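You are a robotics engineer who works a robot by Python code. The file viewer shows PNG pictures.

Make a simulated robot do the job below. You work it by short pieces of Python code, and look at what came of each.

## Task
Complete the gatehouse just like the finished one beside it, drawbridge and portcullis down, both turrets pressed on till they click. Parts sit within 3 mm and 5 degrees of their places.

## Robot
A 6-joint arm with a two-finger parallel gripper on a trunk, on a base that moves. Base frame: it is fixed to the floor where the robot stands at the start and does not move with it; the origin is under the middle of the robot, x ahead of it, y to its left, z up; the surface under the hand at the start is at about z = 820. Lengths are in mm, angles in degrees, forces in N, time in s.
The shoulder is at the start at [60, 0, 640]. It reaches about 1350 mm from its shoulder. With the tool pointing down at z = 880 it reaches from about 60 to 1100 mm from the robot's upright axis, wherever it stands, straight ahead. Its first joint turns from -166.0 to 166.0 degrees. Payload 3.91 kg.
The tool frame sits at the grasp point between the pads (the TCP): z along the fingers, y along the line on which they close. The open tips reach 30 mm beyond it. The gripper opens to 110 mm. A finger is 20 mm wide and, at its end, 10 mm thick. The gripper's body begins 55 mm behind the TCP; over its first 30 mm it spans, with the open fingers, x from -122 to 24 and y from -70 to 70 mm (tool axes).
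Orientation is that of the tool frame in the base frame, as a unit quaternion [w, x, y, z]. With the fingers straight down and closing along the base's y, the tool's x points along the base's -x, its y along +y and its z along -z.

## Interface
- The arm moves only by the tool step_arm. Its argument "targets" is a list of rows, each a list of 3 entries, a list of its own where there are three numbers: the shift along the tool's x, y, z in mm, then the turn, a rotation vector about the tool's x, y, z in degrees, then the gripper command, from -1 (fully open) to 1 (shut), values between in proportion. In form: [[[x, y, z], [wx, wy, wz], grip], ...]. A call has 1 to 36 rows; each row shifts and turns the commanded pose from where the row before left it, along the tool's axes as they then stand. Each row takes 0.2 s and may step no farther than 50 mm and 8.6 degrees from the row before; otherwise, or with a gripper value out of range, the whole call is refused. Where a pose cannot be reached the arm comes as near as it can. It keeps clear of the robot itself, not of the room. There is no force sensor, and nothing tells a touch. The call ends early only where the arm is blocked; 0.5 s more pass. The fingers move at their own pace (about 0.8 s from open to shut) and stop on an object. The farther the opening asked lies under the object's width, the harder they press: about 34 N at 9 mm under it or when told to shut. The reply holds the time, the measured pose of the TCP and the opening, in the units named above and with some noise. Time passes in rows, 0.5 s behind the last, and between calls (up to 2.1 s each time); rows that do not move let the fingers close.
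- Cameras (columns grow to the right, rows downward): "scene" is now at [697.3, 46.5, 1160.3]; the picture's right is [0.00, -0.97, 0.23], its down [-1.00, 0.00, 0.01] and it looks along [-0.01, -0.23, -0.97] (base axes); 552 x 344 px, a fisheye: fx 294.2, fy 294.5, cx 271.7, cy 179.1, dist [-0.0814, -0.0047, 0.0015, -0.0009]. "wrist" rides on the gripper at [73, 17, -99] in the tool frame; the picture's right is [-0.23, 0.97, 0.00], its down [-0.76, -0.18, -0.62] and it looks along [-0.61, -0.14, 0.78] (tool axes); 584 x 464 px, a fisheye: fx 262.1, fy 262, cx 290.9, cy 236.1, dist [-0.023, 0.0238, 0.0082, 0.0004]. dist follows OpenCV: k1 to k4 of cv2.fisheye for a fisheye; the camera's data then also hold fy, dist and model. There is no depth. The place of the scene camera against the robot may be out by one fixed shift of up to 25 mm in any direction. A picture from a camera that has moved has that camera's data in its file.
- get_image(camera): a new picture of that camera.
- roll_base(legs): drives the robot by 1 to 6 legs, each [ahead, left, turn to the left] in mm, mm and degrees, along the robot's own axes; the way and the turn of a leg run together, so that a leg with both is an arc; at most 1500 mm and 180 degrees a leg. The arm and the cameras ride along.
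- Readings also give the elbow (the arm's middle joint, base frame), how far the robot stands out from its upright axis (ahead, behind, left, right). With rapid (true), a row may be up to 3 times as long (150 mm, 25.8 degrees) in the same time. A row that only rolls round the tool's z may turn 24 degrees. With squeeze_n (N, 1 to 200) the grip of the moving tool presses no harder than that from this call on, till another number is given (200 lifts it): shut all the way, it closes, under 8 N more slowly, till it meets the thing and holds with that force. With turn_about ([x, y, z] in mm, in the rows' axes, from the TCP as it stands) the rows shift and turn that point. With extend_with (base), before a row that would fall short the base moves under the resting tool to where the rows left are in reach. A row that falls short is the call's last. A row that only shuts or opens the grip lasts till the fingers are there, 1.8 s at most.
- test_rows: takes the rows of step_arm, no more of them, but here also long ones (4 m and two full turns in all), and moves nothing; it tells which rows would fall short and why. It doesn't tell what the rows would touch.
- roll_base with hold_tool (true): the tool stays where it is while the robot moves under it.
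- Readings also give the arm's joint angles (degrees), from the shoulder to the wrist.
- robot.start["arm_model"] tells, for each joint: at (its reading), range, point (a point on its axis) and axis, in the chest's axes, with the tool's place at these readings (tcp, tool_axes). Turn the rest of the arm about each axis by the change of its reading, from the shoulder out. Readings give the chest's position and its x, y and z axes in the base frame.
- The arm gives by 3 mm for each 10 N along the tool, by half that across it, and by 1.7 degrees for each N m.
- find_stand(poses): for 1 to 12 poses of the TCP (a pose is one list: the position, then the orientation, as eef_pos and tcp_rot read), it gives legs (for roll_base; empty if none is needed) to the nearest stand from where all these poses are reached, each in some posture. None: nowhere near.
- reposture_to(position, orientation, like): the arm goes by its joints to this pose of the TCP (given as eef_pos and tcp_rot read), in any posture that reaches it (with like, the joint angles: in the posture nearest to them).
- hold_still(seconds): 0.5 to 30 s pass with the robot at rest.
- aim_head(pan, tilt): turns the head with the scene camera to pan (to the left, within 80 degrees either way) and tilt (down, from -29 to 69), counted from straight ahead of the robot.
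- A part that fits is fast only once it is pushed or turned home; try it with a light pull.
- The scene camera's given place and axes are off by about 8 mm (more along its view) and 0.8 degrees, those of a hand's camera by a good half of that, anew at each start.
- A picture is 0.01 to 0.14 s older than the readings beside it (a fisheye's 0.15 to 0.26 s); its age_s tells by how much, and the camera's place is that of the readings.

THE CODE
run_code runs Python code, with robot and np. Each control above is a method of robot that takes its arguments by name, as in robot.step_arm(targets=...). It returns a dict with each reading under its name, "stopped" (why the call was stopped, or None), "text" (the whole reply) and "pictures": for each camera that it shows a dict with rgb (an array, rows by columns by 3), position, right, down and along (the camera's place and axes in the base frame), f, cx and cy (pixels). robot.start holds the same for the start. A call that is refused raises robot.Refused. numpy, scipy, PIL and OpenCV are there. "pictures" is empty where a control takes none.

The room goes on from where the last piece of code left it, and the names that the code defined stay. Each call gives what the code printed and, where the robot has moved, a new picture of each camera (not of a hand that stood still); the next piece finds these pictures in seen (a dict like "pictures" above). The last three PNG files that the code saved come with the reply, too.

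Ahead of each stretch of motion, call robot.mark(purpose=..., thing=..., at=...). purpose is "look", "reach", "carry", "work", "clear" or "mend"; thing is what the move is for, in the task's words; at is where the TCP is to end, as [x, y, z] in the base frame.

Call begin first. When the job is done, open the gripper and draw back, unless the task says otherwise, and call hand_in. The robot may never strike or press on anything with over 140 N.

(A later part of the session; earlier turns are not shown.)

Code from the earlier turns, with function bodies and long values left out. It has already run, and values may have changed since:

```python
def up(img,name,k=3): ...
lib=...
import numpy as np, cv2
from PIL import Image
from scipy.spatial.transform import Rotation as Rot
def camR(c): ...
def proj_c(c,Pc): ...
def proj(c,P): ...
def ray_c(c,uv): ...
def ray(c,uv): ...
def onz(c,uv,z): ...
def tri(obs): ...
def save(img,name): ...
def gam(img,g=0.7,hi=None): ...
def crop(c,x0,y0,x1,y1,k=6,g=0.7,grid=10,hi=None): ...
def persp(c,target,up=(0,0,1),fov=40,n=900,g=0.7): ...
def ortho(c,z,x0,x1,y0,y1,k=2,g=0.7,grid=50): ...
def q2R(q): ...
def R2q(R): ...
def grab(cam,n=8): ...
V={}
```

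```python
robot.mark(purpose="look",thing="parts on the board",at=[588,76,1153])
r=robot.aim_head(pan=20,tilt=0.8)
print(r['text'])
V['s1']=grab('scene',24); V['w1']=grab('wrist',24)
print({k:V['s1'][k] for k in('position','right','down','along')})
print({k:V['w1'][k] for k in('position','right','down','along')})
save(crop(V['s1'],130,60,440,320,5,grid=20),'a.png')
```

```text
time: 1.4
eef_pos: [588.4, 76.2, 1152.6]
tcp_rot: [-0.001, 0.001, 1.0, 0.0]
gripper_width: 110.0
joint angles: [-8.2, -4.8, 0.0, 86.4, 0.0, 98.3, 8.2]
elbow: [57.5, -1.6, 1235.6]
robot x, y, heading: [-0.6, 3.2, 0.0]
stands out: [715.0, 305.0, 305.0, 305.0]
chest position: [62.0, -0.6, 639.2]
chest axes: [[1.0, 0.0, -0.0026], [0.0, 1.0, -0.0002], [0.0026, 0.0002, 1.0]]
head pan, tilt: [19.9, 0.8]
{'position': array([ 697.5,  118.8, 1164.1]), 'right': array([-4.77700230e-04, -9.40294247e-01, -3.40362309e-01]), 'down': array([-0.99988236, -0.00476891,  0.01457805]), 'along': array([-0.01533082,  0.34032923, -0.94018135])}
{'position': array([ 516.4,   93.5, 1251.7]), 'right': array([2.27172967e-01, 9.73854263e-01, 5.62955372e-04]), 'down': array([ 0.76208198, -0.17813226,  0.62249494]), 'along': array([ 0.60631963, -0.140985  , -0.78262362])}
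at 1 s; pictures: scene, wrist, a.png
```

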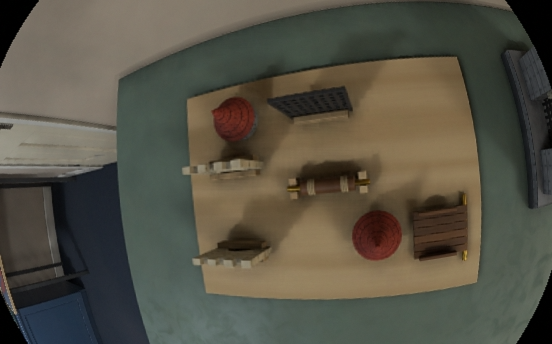

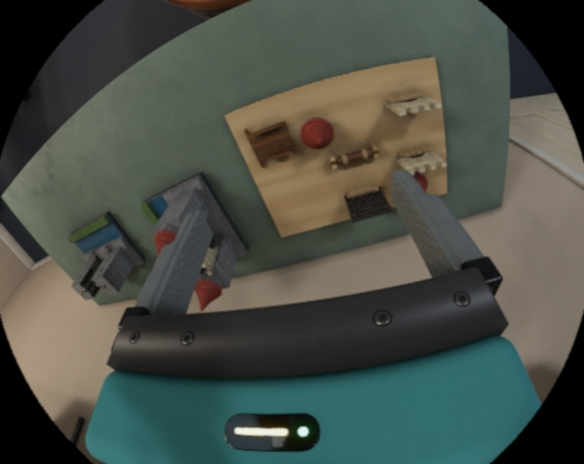

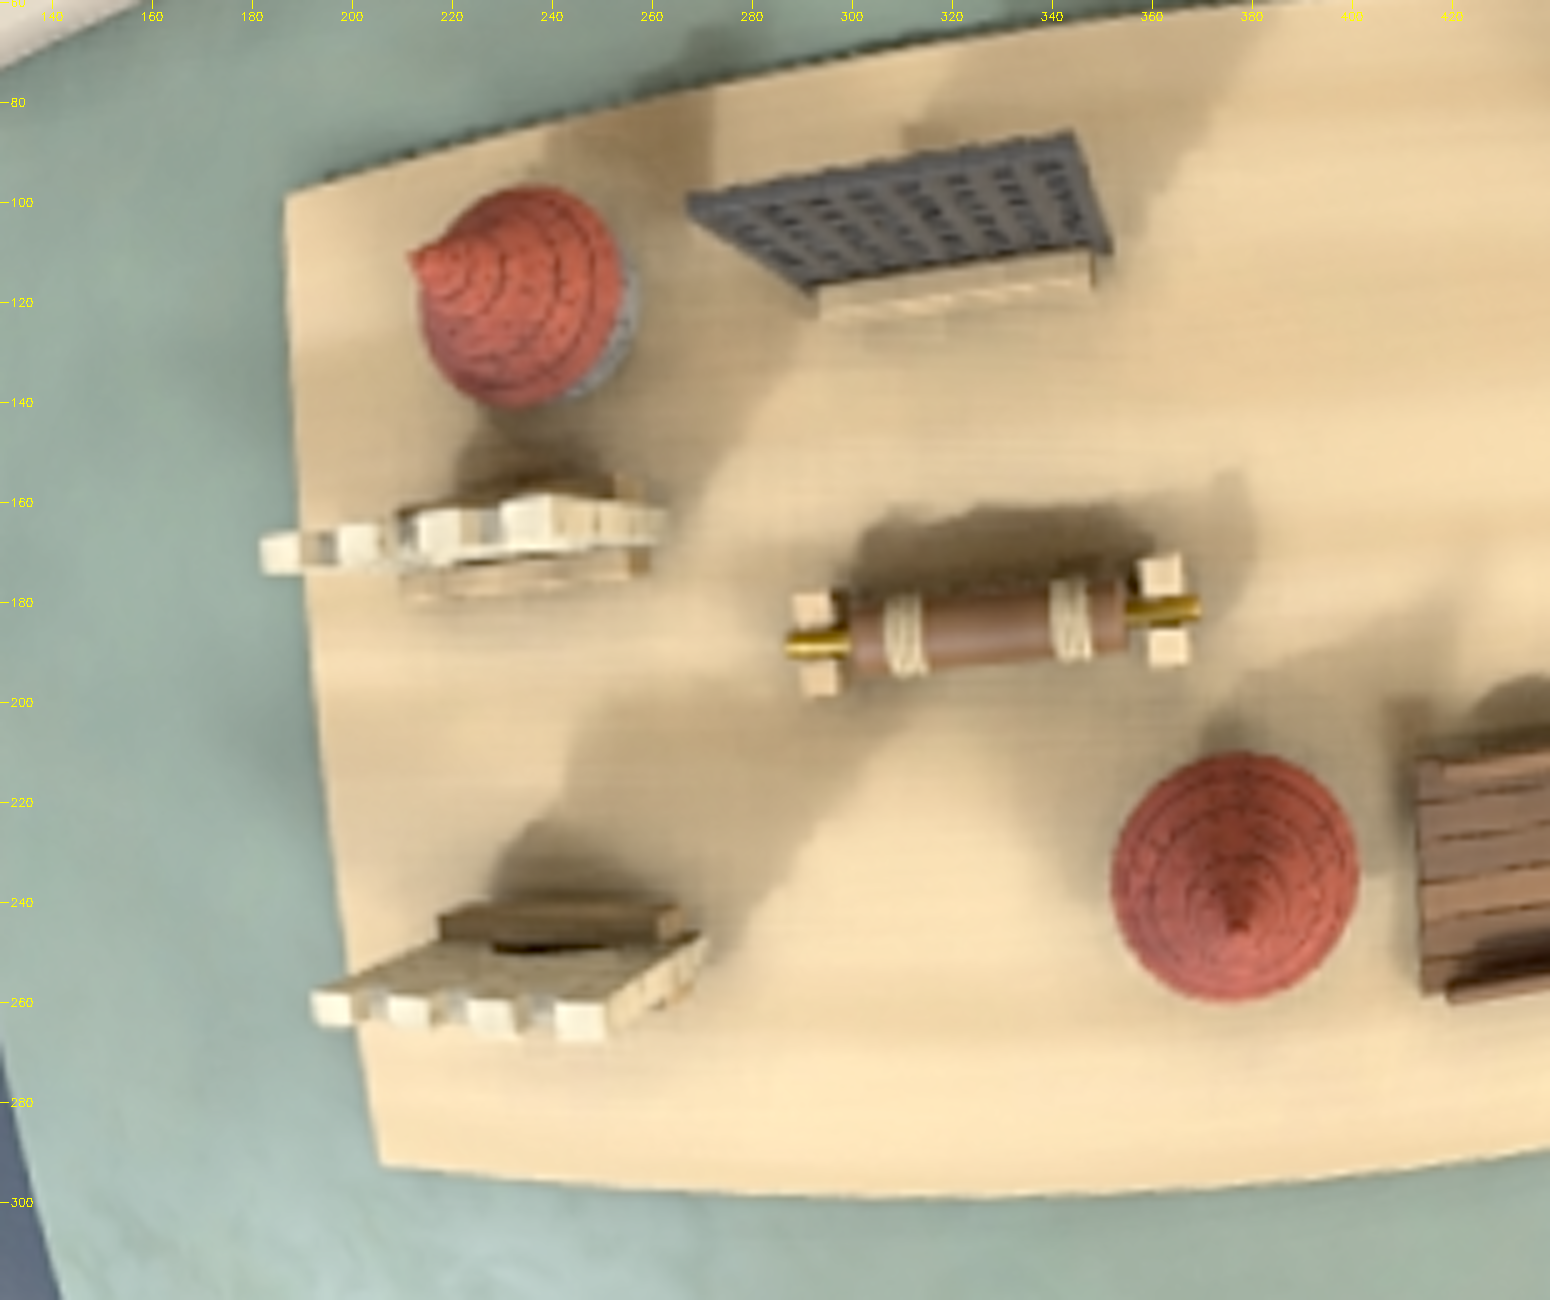

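```python
s0,s1,w0=V['s0'],V['s1'],V['w0']
pts={'portTL':[(s0,(42,106)),(s1,(267.5,100.5)),(w0,(392,209.5))],
'portTR':[(s0,(98.5,91)),(s1,(344,87.5)),(w0,(352.5,220.5))],
'tur1':[(s0,(11,116.3)),(s1,(211.5,111.2))],
'tur2':[(s0,(130.5,245.5)),(s1,(377,245.5)),(w0,(319,141.3))],
'wallAR':[(s0,(21.5,165.5)),(s1,(235,163)),(w0,(410.5,171))],
'wallBR':[(s0,(35,260)),(s1,(245.5,263.8)),(w0,(402,112))],
'winchR':[(s0,(130,181.3)),(s1,(369.3,181.2)),(w0,(328.5,163))],
'winchL':[(s0,(62.5,189.3)),(s1,(287,188.3)),(w0,(378.5,150))],
'b1':[(s0,(243.5,53.8)),(s1,(457,57)),(w0,(281.5,237))],
'b2':[(s0,(266,282.8)),(s1,(478,283)),(w0,(224.5,114.5))],
'b3':[(s0,(24.5,290.5)),(s1,(205.7,292.5)),(w0,(435,57))],
'b4':[(s0,(4.5,103)),(s1,(186.5,98.5)),(w0,(446.7,193))]}
for k,o in pts.items():
    print(k,np.round(tri(o)[0],1),tri(o)[1],'scene only',np.round(tri(o[:2])[0],1))
```

```text
portTL [761.3 207.2 924.4] [array([3.9, 1.6]), array([2.5, 2.5]), array([4.2, 2.8])] scene only [760.4 205.1 935.9]
portTR [770.1 140.6 920.6] [array([5.1, 1.4]), array([0.5, 2.4]), array([3.6, 2.1])] scene only [766.9 139.5 937.4]
tur1 [761.9 274.6 913.6] [array([ 0. , -0.2]), array([0. , 0.2])] scene only [761.9 274.6 913.6]
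tur2 [634.  111.4 906.5] [array([4.7, 0.7]), array([1.3, 1.1]), array([4.3, 0.5])] scene only [637.4 113.  917.8]
wallAR [706.9 246.1 907.3] [array([3.1, 1.3]), array([3.5, 1.9]), array([4.7, 2.5])] scene only [708.4 247.  913.2]
wallBR [609.5 234.  911.1] [array([3. , 1.7]), array([3.6, 0.5]), array([5.2, 1.7])] scene only [611.2 236.4 914.1]
winchR [690.1 121.3 858.8] [array([3.8, 0.9]), array([1.2, 0.8]), array([3.5, 0.6])] scene only [691.2 122.4 871.5]
winchL [681.4 207.2 864.5] [array([3.7, 1. ]), array([2.4, 1.5]), array([4.6, 1.6])] scene only [683.2 206.6 875.5]
b1 [ 8.414e+02 -3.000e-01  8.346e+02] [array([3.1, 1.3]), array([-1.9,  0.8]), array([0.8, 1.2])] scene only [829.7   7.5 864.3]
b2 [572.  -23.9 850.1] [array([2.5, 1.5]), array([-1.6, -0.6]), array([0.5, 0.6])] scene only [581.5 -16.1 872.4]
b3 [537.4 323.8 850.8] [array([1.7, 1.1]), array([2.7, 0.3]), array([4.1, 1.4])] scene only [536.7 329.3 849. ]
b4 [798.3 351.6 850.9] [array([1.6, 0.8]), array([2.1, 1.8]), array([2.8, 2.4])] scene only [798.7 350.5 857.2]
at 1 s; pictures: none, as the robot has not moved
```

```python
lib2=r'''
from scipy.spatial.transform import Slerp
from scipy.ndimage import gaussian_filter1d
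def Rdown(az):
    a=np.radians(az); x=np.array([np.cos(a),np.sin(a),0]); z=np.array([0,0,-1.]); return np.stack([x,np.cross(z,x),z],1)
def w2g(w): return float(np.clip(1-2*w/110,-1,1))
def plan(wps,step=45,rstep=8.0,round_mm=0,ease=2,start=None):
    """wps: list of (pos,R,width). Returns poses sampled per row."""
    st=start or CMD
    P=[np.array(st['p'],float)]+[np.array(w[0],float) for w in wps]
    Rs=[st['R']]+[w[1] for w in wps]; W=[st['w']]+[w[2] for w in wps]
    P=np.array(P); RR=Rot.from_matrix(Rs)
    L=[max(np.linalg.norm(P[i+1]-P[i])/step,np.degrees((RR[i].inv()*RR[i+1]).magnitude())/rstep,1e-3) for i in range(len(P)-1)]
    S=np.r_[0,np.cumsum(L)]; s=np.linspace(0,S[-1],1001)
    PP=np.stack([np.interp(s,S,P[:,k]) for k in range(3)],1)
    if round_mm>0:
        sg=round_mm/step/(s[1]-s[0]); m=min(1000,int(4*sg)+1)
        ext=np.r_[2*PP[0]-PP[m:0:-1],PP,2*PP[-1]-PP[-2:-m-2:-1]]
        PP=gaussian_filter1d(ext,sg,axis=0,mode='nearest')[m:-m]
    n=max(1,int(np.ceil(S[-1])))
    while True:
        v=np.minimum(1,np.minimum(np.arange(1,n+1),np.arange(n,0,-1))/(ease+1.))
        if v.sum()>=S[-1]-1e-9: break
        n+=1
    t=np.clip(np.cumsum(v)/v.sum()*S[-1],0,S[-1]); sl=Slerp(S,RR)
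    out=[(np.array([np.interp(a,s,PP[:,k]) for k in range(3)]),sl(a).as_matrix(),float(np.interp(a,S,W))) for a in t]
    out[-1]=(P[-1],Rs[-1],W[-1])
    return out
def torows(poses,start=None):
    st=start or CMD; p,R=st['p'],st['R']; rows=[]
    for q,Q,w in poses:
        rows.append([(R.T@(q-p)).tolist(),Rot.from_matrix(R.T@Q).as_rotvec(degrees=True).tolist(),w2g(w)]); p,R=q,Q
    return rows
def show(r):
    p=np.array(r['eef_pos']); R=q2R(r['tcp_rot'])
    print('t',r['time'],'pos',p,'err',np.round(p-CMD['p'],1),'rot err',np.round(Rot.from_matrix(R@CMD['R'].T).as_rotvec(degrees=True),2),'w',r['gripper_width'],'J',r.get('joint angles'),'stopped',r['stopped'])
def run(poses,**kw):
    global LAST
    for i in range(0,len(poses),36):
        ch=poses[i:i+36]
        r=robot.step_arm(targets=torows(ch),**kw); LAST=r
        CMD.update(p=ch[-1][0].copy(),R=ch[-1][1].copy(),w=ch[-1][2]); show(r)
        if r['stopped']: print(r['text']); break
    return r
def go(wps,step=45,rstep=8.0,round_mm=0,ease=2,**kw): return run(plan(wps,step,rstep,round_mm,ease),**kw)
def test(poses): print(robot.test_rows(targets=torows(poses)[:36])['text'])
def snap(name,n=12,cams=('wrist','scene')):
    for cam in cams:
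        c=grab(cam,n); c['tcp']=np.array(LAST['eef_pos']); c['Rt']=q2R(LAST['tcp_rot']); c['gw']=LAST['gripper_width']; c['cmd']=dict(CMD); c['head']=LAST['head pan, tilt']
        V[cam[0]+name]=c
'''
open('lib2.py','w').write(lib2); exec(lib2)
for k,rr in (('s0',robot.start),('w0',robot.start),('s1',r),('w1',r)):
    V[k]['tcp']=np.array(rr['eef_pos']); V[k]['Rt']=q2R(rr['tcp_rot']); V[k]['gw']=110.; V[k]['head']=rr['head pan, tilt']
CMD=dict(p=np.array([588.3,76.1,1152.65]),R=q2R([-0.0003,0.001,1,0]),w=110.)
RA=Rdown(95.7)
ps=plan([([766,172,1045],RA,50)])
test(ps)
robot.mark(purpose="reach",thing="portcullis",at=[766,172,1045])
r=run(ps); print(r['text'])
snap('2')
for k in('s2','w2'):
    c=V[k]; print(k,c['position'],c['Rt'].T@(c['position']-c['tcp']),np.round(c['Rt'].T@camR(c),4))
```

```text
every row is in reach
t 4.0 pos [ 645.9  112.8 1107.9] err [-120.1  -59.2   62.9] rot err [-0.26  0.24 51.06] w 71.6 J [-10.9, 0.4, 0.0, 85.7, -0.2, 93.9, 44.2] stopped stopped in row 8: the arm was blocked; the commanded pose is now the measured one
time: 4.0
eef_pos: [645.9, 112.8, 1107.9]
tcp_rot: [0.0, 0.286, 0.958, -0.003]
gripper_width: 71.6
joint angles: [-10.9, 0.4, 0.0, 85.7, -0.2, 93.9, 44.2]
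elbow: [108.6, 8.2, 1232.2]
joints allow a turn about the tool's z of: [120.0, -210.0]
robot x, y, heading: [-0.3, 3.3, 0.0]
stands out: [784.0, 305.0, 305.0, 305.0]
chest position: [62.5, -0.5, 639.2]
chest axes: [[1.0, 0.0, -0.0028], [0.0, 1.0, -0.0004], [0.0028, 0.0004, 1.0]]
head pan, tilt: [19.9, 0.8]
stopped in row 8: the arm was blocked; the commanded pose is now the measured one
time: 4.0
eef_pos: [645.9, 112.8, 1107.9]
tcp_rot: [0.0, 0.286, 0.958, -0.003]
gripper_width: 71.6
joint angles: [-10.9, 0.4, 0.0, 85.7, -0.2, 93.9, 44.2]
elbow: [108.6, 8.2, 1232.2]
joints allow a turn about the tool's z of: [120.0, -210.0]
robot x, y, heading: [-0.3, 3.3, 0.0]
stands out: [784.0, 305.0, 305.0, 305.0]
chest position: [62.5, -0.5, 639.2]
chest axes: [[1.0, 0.0, -0.0028], [0.0, 1.0, -0.0004], [0.0028, 0.0004, 1.0]]
head pan, tilt: [19.9, 0.8]
stopped in row 8: the arm was blocked; the commanded pose is now the measured one
s2 [ 760.1   88.6 1119.2] [-108.79587442   42.30193113  -11.35668663] [[ 0.0014  0.9999  0.0157]
 [-0.94   -0.004   0.3411]
 [ 0.3411 -0.0152  0.9399]]
w2 [ 594.1  166.9 1206.2] [ 72.81180929  16.28221433 -98.52040359] [[-0.2259 -0.7638 -0.6047]
 [ 0.9742 -0.1764 -0.1412]
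 [ 0.0012 -0.6209  0.7839]]
at 4 s; pictures: scene, wrist
```

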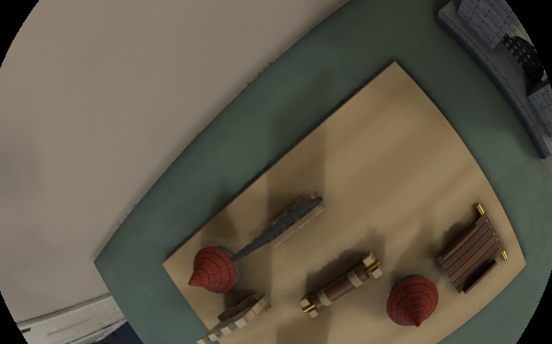

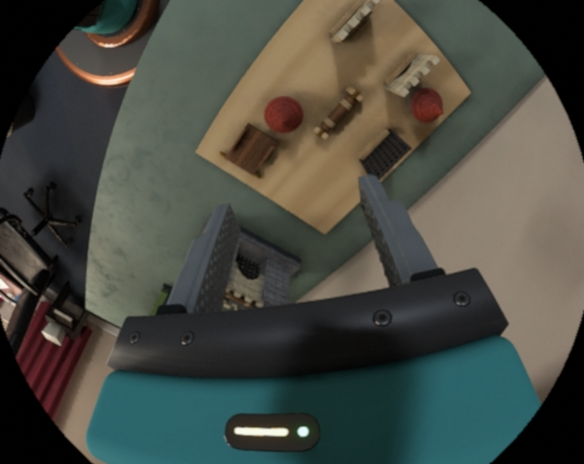

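```python
CMD.update(p=np.array(LAST['eef_pos']),R=q2R(LAST['tcp_rot']),w=71.6)
def pano(c,k=4):
    az=np.radians(np.arange(180,-180,-1/k)); el=np.radians(np.arange(40,-90,-1/k))
    A,E=np.meshgrid(az,el); D=np.stack([np.cos(E)*np.cos(A),np.cos(E)*np.sin(A),np.sin(E)],-1)
    m=proj(c,c['position']+100*D).astype(np.float32); ok=(D@c['along'])>0.1
    im=gam(cv2.remap(np.asarray(c['rgb'],np.float32),m[...,0],m[...,1],cv2.INTER_CUBIC),0.6)*ok[...,None]
    im=np.ascontiguousarray(im.astype(np.uint8))
    for e in range(30,-90,-10): cv2.putText(im,str(e),(2,(40-e)*k+4),0,.4,(255,255,0)); cv2.line(im,(30,(40-e)*k),(im.shape[1],(40-e)*k),(255,255,0)) if e==0 else None
    for a in range(-150,180,30): cv2.putText(im,str(a),((180-a)*k-8,12),0,.4,(255,255,0))
    return im
save(np.vstack([pano(V['w0']),pano(V['w2'])]),'a.png')
save(np.vstack([pano(V['s1']),pano(V['s2'])]),'b.png')
for i,(p,R,w) in enumerate(ps): print(i+1,np.round(p),round(np.degrees(np.arctan2(R[1,0],R[0,0])),1),round(w))
```

```text
1 [ 594.   79. 1149.] 177.3 108
2 [ 604.   85. 1143.] 172.2 105
3 [ 621.   94. 1133.] 164.6 99
4 [ 637.  102. 1123.] 156.9 94
5 [ 653.  111. 1114.] 149.3 88
6 [ 669.  120. 1104.] 141.6 83
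7 [ 685.  128. 1094.] 134.0 77
8 [ 701.  137. 1084.] 126.3 72
9 [ 718.  146. 1074.] 118.7 66
10 [ 734.  155. 1065.] 111.0 61
11 [ 750.  163. 1055.] 103.4 55
12 [ 761.  169. 1048.] 98.3 52
13 [ 766.  172. 1045.] 95.7 50
at 4 s; pictures: a.png, b.png
```

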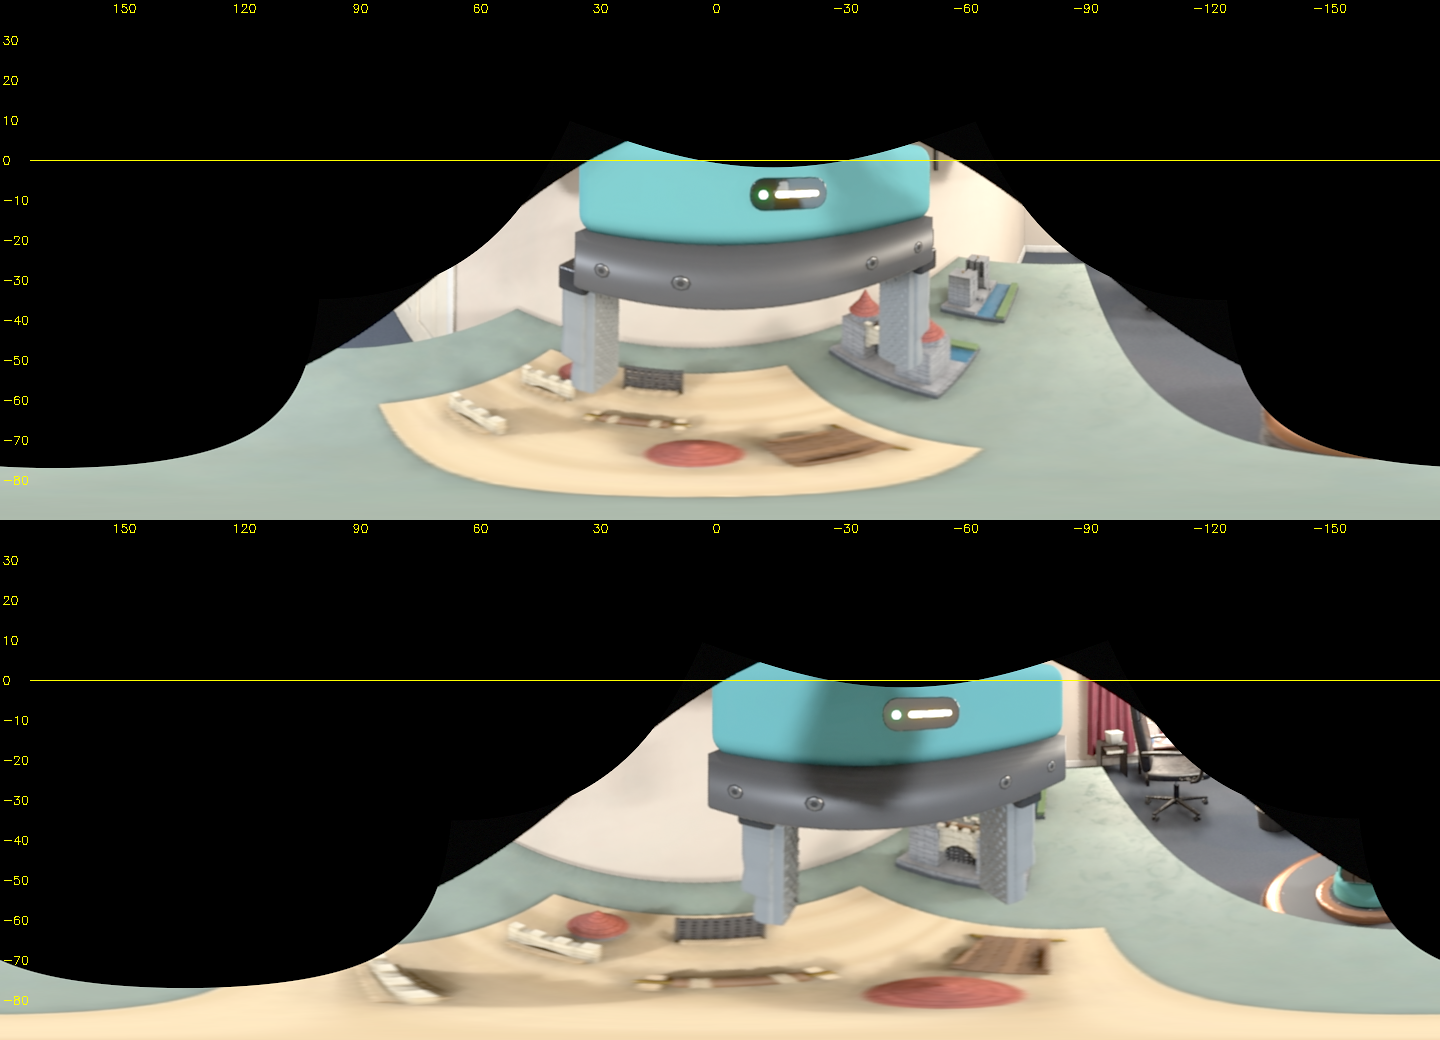

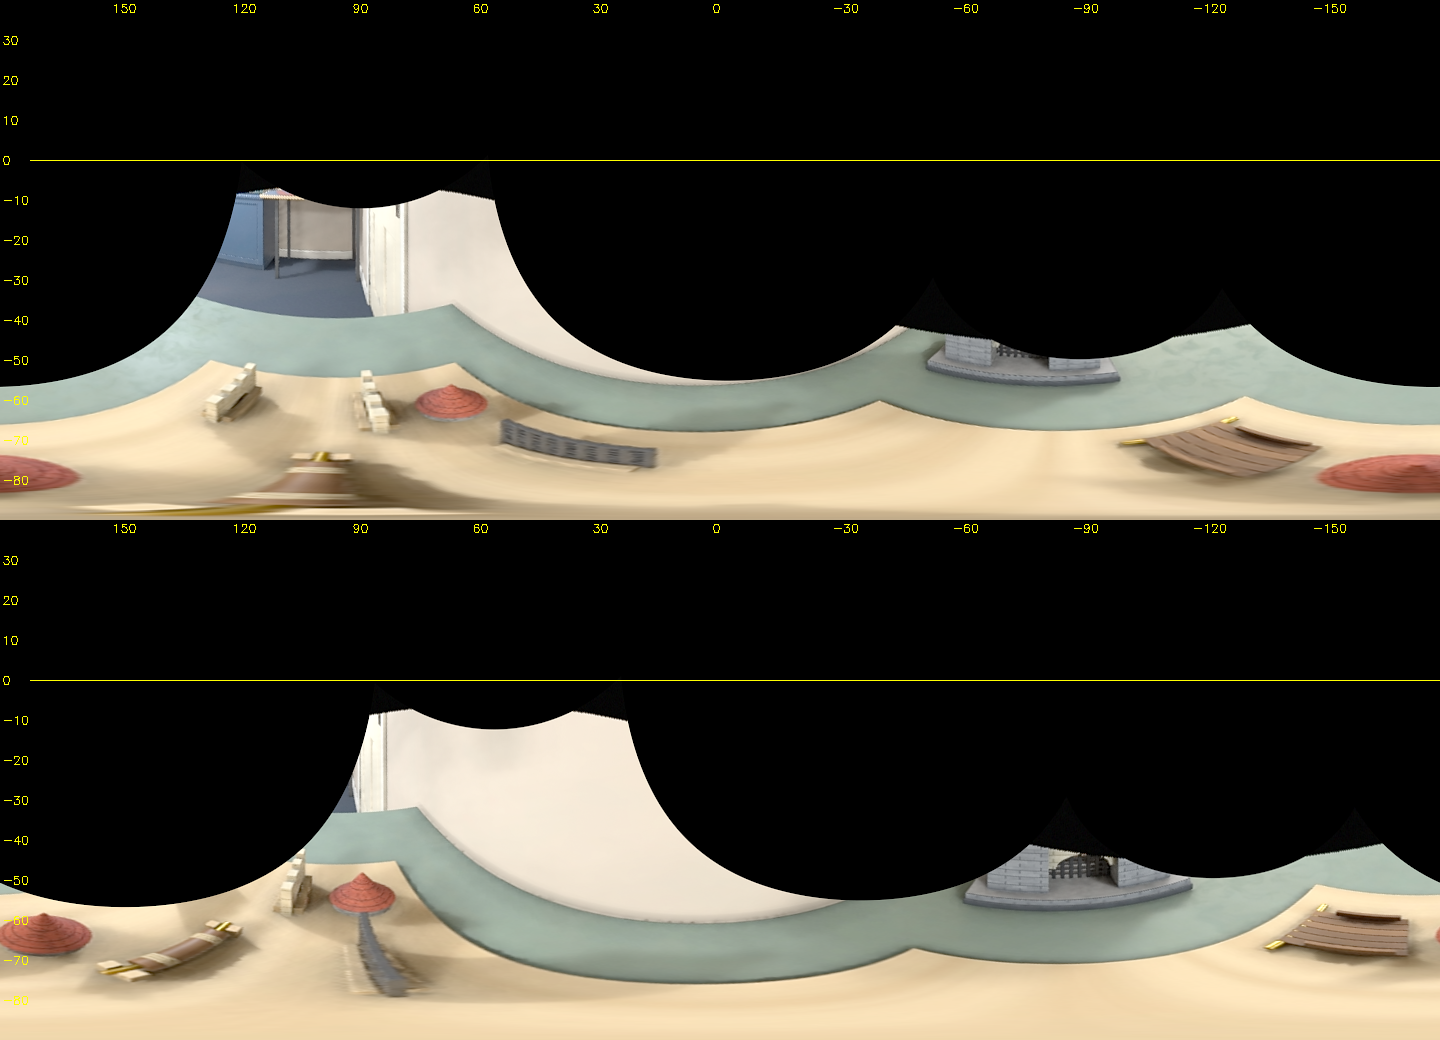

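```python
robot.mark(purpose="look",thing="the space over the gatehouses",at=[646,113,1108])
LAST=robot.aim_head(pan=-72,tilt=-25); print(LAST['text'])
snap('3')
c=V['s3']; print(c['position'],c['along'],c['Rt'].T@(c['position']-c['tcp']))
save(np.rot90(crop(c,0,0,552,344,3,grid=0),1),'a.png')
save(pano(c),'b.png')
```

```text
time: 6.0
eef_pos: [645.8, 112.7, 1107.9]
tcp_rot: [-0.001, 0.286, 0.958, -0.002]
gripper_width: 71.6
joint angles: [-10.9, 0.4, 0.0, 85.7, -0.2, 94.0, 44.2]
elbow: [108.6, 8.2, 1232.2]
robot x, y, heading: [-0.6, 3.2, 0.0]
stands out: [759.0, 305.0, 305.0, 305.0]
chest position: [62.3, -0.6, 639.2]
chest axes: [[1.0, 0.0, -0.003], [0.0, 1.0, -0.0004], [0.003, 0.0004, 1.0]]
head pan, tilt: [-72.1, -24.9]
[ 726.6  -57.8 1206.5] [-0.122309  -0.9537741 -0.2745095] [-160.97094996  -98.73307819  -98.29029728]
at 6 s; pictures: scene, wrist, a.png, b.png
```

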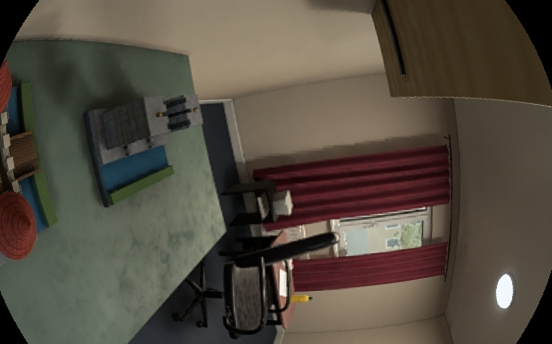

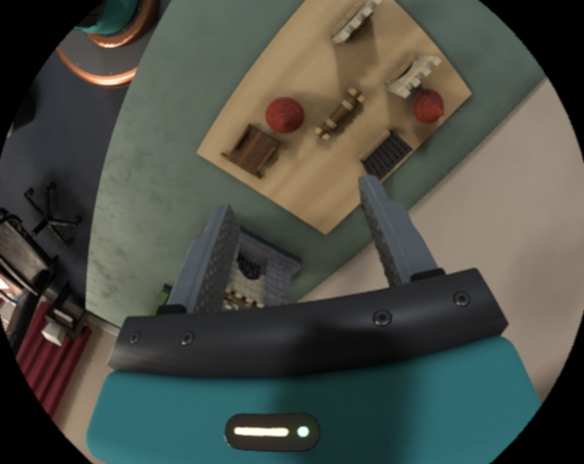

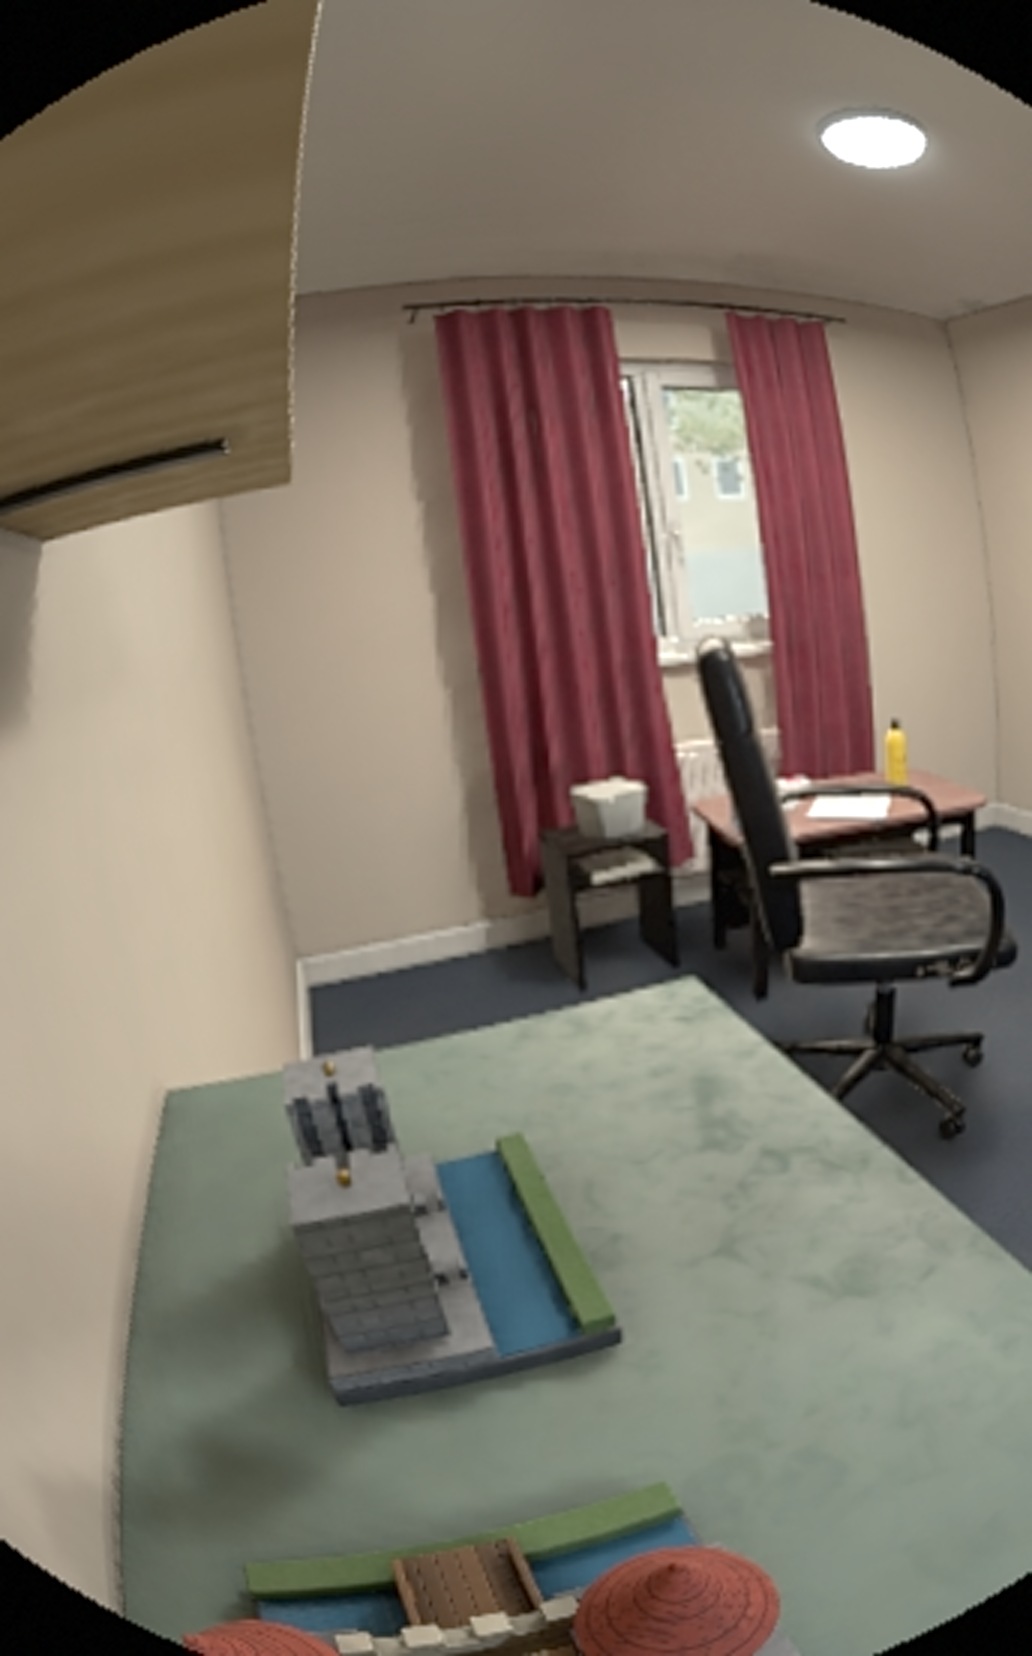

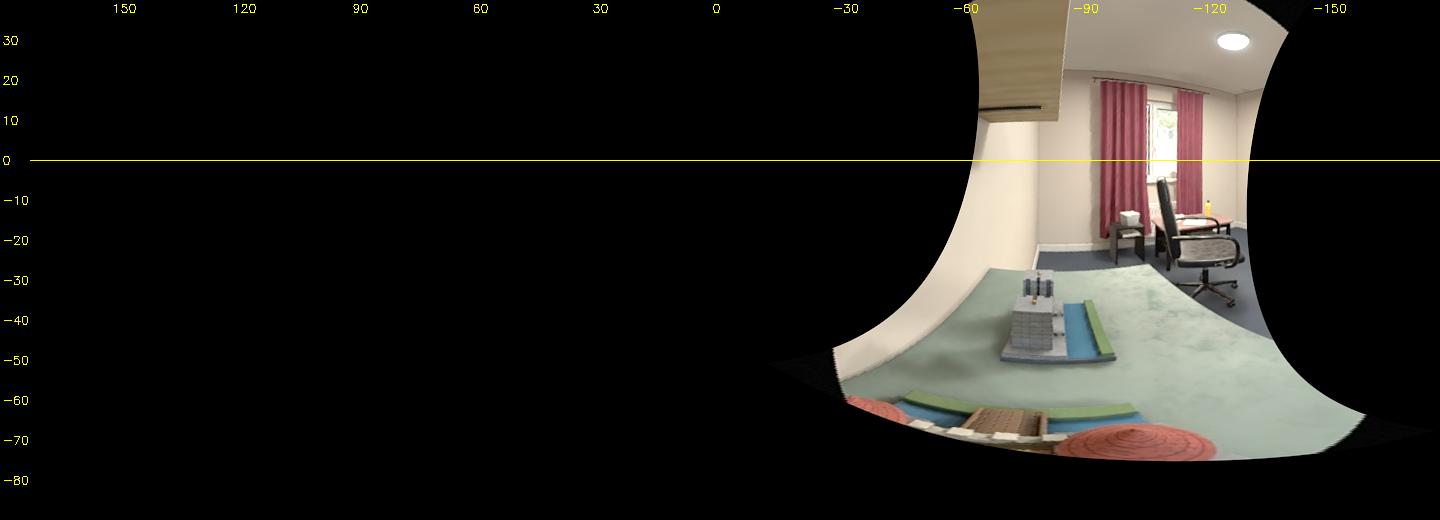

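```python
def patches(items,h=11,k=13,cols=6,g=0.7):
    tiles=[]
    for vn,name,uv in items:
        c=V[vn]; u0,v0=int(round(uv[0]))-h,int(round(uv[1]))-h; n=(2*h+1)*k
        gu,gv=np.meshgrid(u0-0.5+(np.arange(n)+.5)/k,v0-0.5+(np.arange(n)+.5)/k)
        im=cv2.remap(np.asarray(c['rgb'],np.float32),gu.astype(np.float32),gv.astype(np.float32),cv2.INTER_CUBIC)
        im=np.ascontiguousarray(gam(im,g,max(im.max(),1)).astype(np.uint8))
        for u in range(u0,u0+2*h+1):
            if u%5==0: X=int((u-u0+.5)*k); cv2.line(im,(X,n-7),(X,n),(255,255,0)); cv2.putText(im,str(u),(X-11,n-10),0,.35,(255,255,0))
        for v in range(v0,v0+2*h+1):
            if v%5==0: Y=int((v-v0+.5)*k); cv2.line(im,(0,Y),(7,Y),(255,255,0)); cv2.putText(im,str(v),(9,Y+4),0,.35,(255,255,0))
        cv2.drawMarker(im,(int((uv[0]-u0+.5)*k),int((uv[1]-v0+.5)*k)),(0,255,255),cv2.MARKER_CROSS,9,1)
        cv2.putText(im,'%s %s %.1f,%.1f'%(vn,name,uv[0],uv[1]),(40,14),0,.45,(255,0,255),1); im[-1]=0; im[:,-1]=0
        tiles.append(im)
    while len(tiles)%cols: tiles.append(np.zeros_like(tiles[0]))
    return np.vstack([np.hstack(tiles[i:i+cols]) for i in range(0,len(tiles),cols)])
OBS={}
def ob(vn,**k):
    for n,uv in k.items(): OBS[(vn,n)]=np.array(uv,float)
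ob('s0',b1=(243.5,53.8),b2=(266,282.8),b3=(24.5,290.5),b4=(4.5,103),winR=(130,181.3),winL=(62.5,189.3),tur1=(11,116.3),dbF=(233.5,192.5),dbN=(243,260.5),tR=(516,67),tRN=(530,245))
ob('s1',b1=(457,57),b2=(478,283),b3=(205.7,292.5),b4=(186.5,98.5),winR=(369.3,181.2),winL=(287,188.3),tur1=(211.5,111.2),dbF=(464,192.5),dbN=(465,260),tL=(118,79))
ob('s2',b1=(395,61),b2=(526,264),b4=(163,265),winR=(378,259),winL=(302,309),tur1=(188,285),dbF=(478,205),dbN=(507,260),tL=(95,263))
ob('w0',b1=(281.5,237),b2=(224.5,114.5),b3=(435,57),b4=(446.7,193),winR=(328.5,163),winL=(378.5,150),dbF=(263,166.3),dbN=(245,128.3),tL=(501,206),tR=(100,305),tRN=(1.5,196))
ob('w2',b1=(326,234),b2=(195.5,153),b4=(471,93),winR=(317,135),winL=(358,92),dbF=(260,177),dbN=(221,153))
ob('s3',tR=(188,55),tRN=(226,231))
it=[(v,n,uv) for (v,n),uv in OBS.items()]
save(patches(it[:24]),'a.png'); save(patches(it[24:]),'b.png')
for k,c in V.items():
    if k[0]=='w': print(k,np.round(c['Rt'].T@(c['position']-c['tcp']),2),np.round(Rot.from_matrix(c['Rt'].T@camR(c)).as_rotvec(degrees=True),2))
```

```text
w0 [ 72.13  17.06 -99.1 ] [-27.48 -34.45  98.66]
w1 [ 72.23  17.16 -98.96] [-27.52 -34.51  98.65]
w2 [ 72.81  16.28 -98.52] [-27.24 -34.4   98.69]
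w3 [ 72.97  16.47 -98.42] [-27.28 -34.57  98.64]
at 6 s; pictures: a.png, b.png
```

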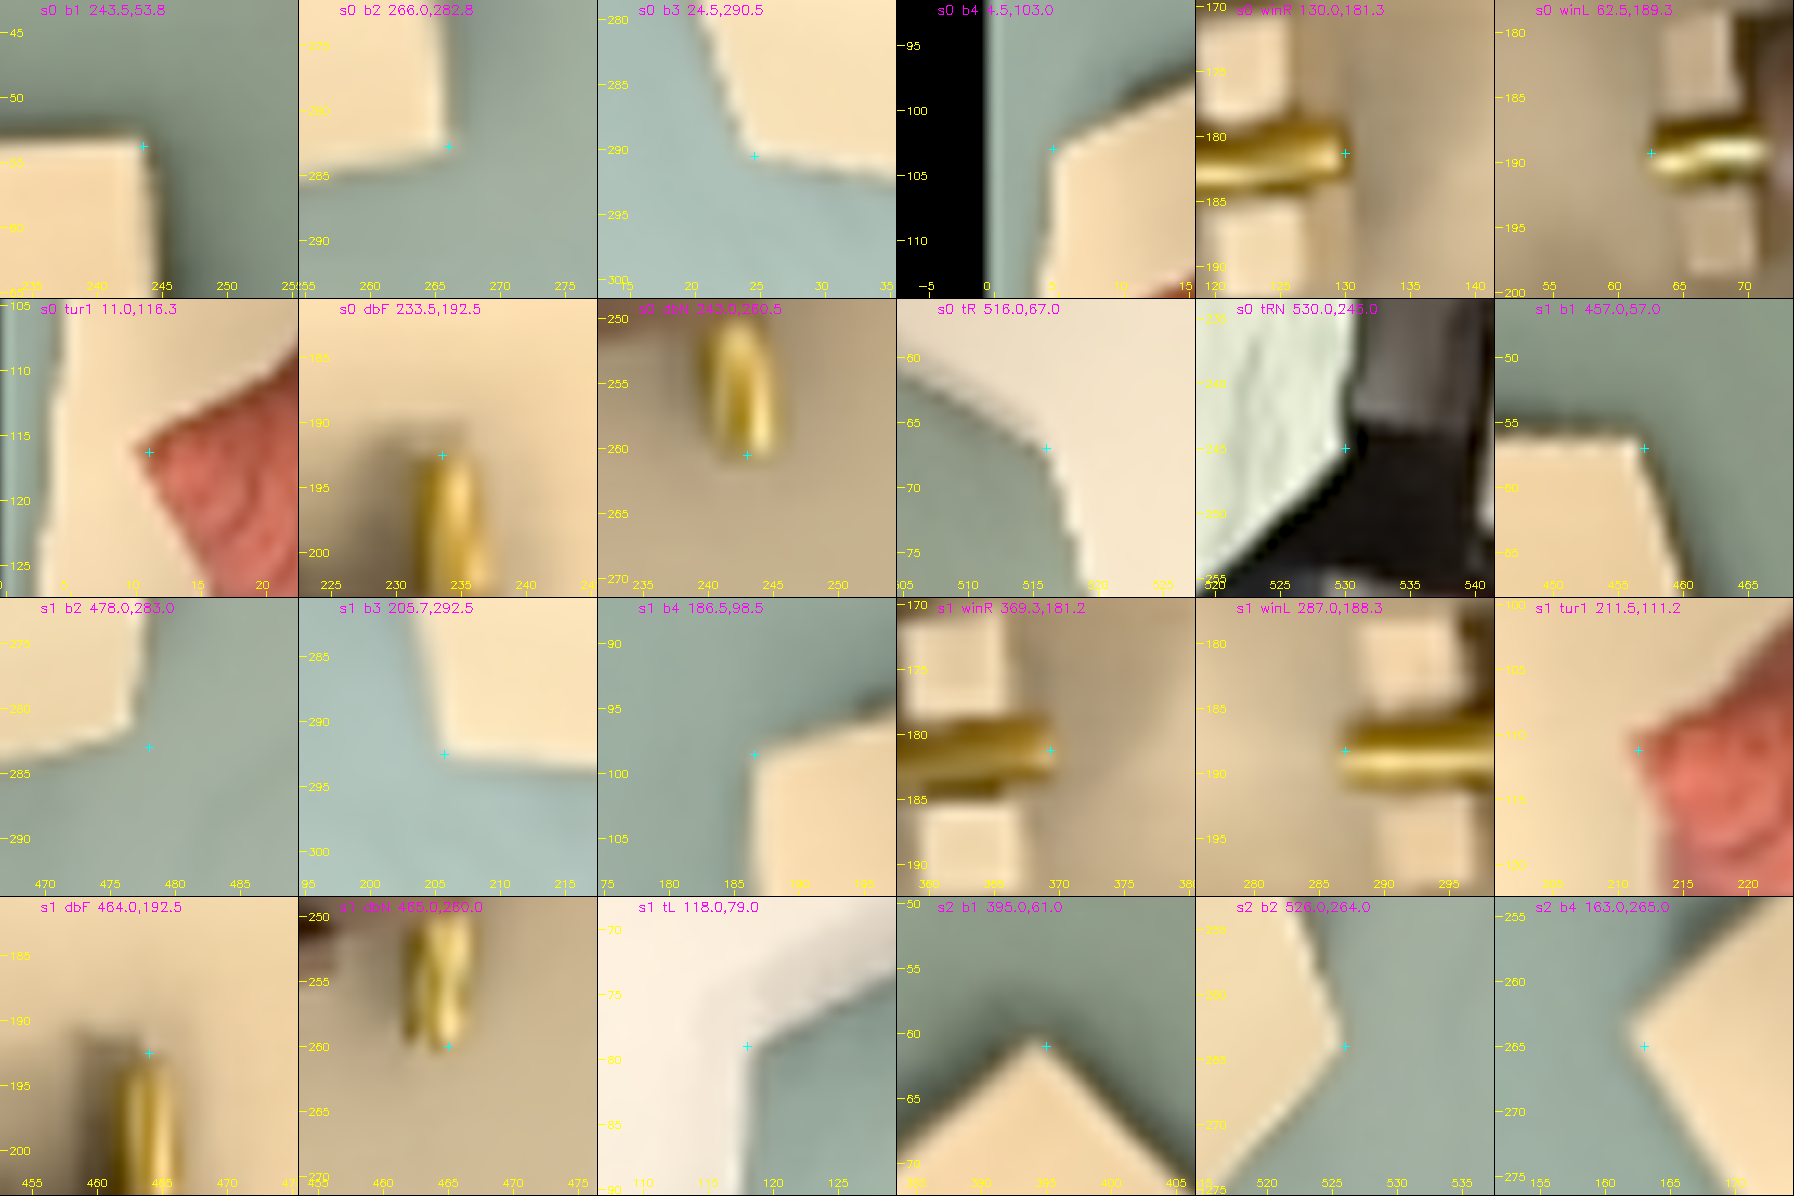

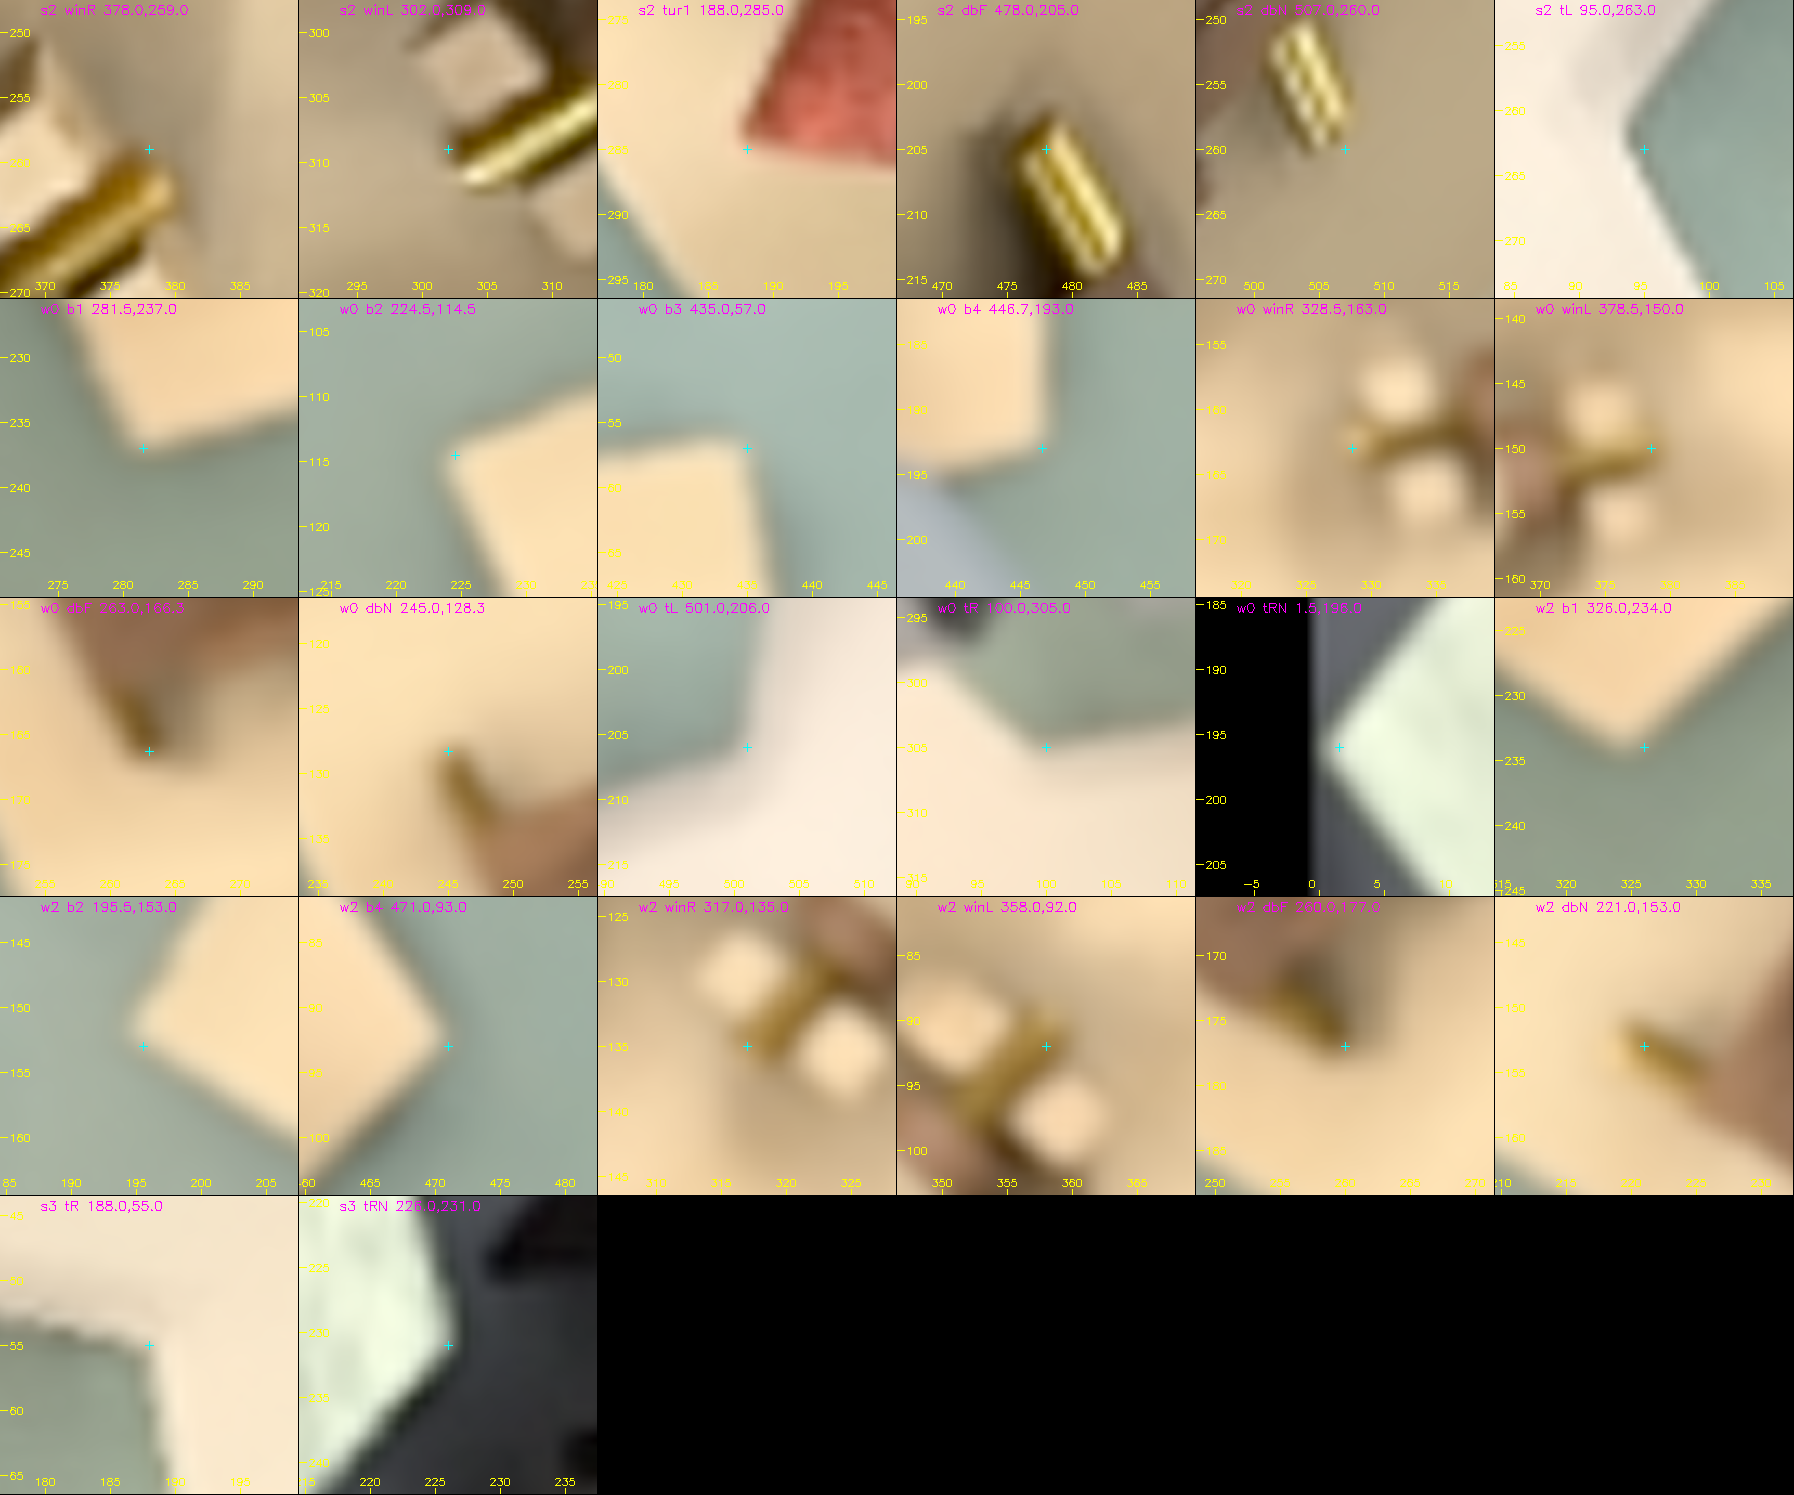

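```python
ob('s0',b1=(243.7,53.2),b2=(266.2,283.3),b3=(24.0,290.7),b4=(4.7,102.9),winR=(130,181.4),winL=(62.5,189.4),tur1=(9.8,115.8),dbF=(233.9,192.4),dbN=(243.3,260.8),tR=(516,67.3),tRN=(530,245.3))
ob('s1',b1=(456.6,55.9),b2=(476.7,281.2),b3=(205.4,292.8),b4=(186.4,98.4),winR=(369.6,181.1),winL=(286.6,188.7),tur1=(210.8,110.2),dbF=(463.8,192.3),dbN=(464.2,260.2),tL=(118.3,79.2))
ob('s2',b1=(394.2,59.9),b2=(525.7,264),b4=(161.5,263.6),winR=(379.3,261),winL=(302.4,310.3),tur1=(187.2,284.2),dbF=(477.2,203.5),dbN=(505.7,259.3),tL=(93.5,261.8))
ob('w0',b1=(281.3,237.3),b2=(223.7,114),b3=(435,56),b4=(447,193.3),winR=(328.3,163),winL=(378.8,150),dbF=(262.6,166.6),dbN=(244.6,128.2),tL=(501,206.3),tR=(99.5,305.3),tRN=(0.2,196))
ob('w2',b1=(324.7,235),b2=(194,152.2),b4=(471,92),winR=(317.3,135.3),winL=(358,90.3),dbF=(259.7,176.5),dbN=(219.5,152.3))
ob('s3',tR=(188.1,55.3),tRN=(226.6,230.8))
save(crop(V['s3'],75,85,215,215,10),'a.png')
save(np.hstack([crop(V['s0'],448,90,548,195,9),crop(V['w0'],58,203,158,308,9)]),'b.png')
save(np.hstack([crop(V['s3'],0,50,100,270,5),crop(V['s3'],340,0,552,220,5)]),'c.png')
```

```text
at 6 s; pictures: a.png, b.png, c.png
```

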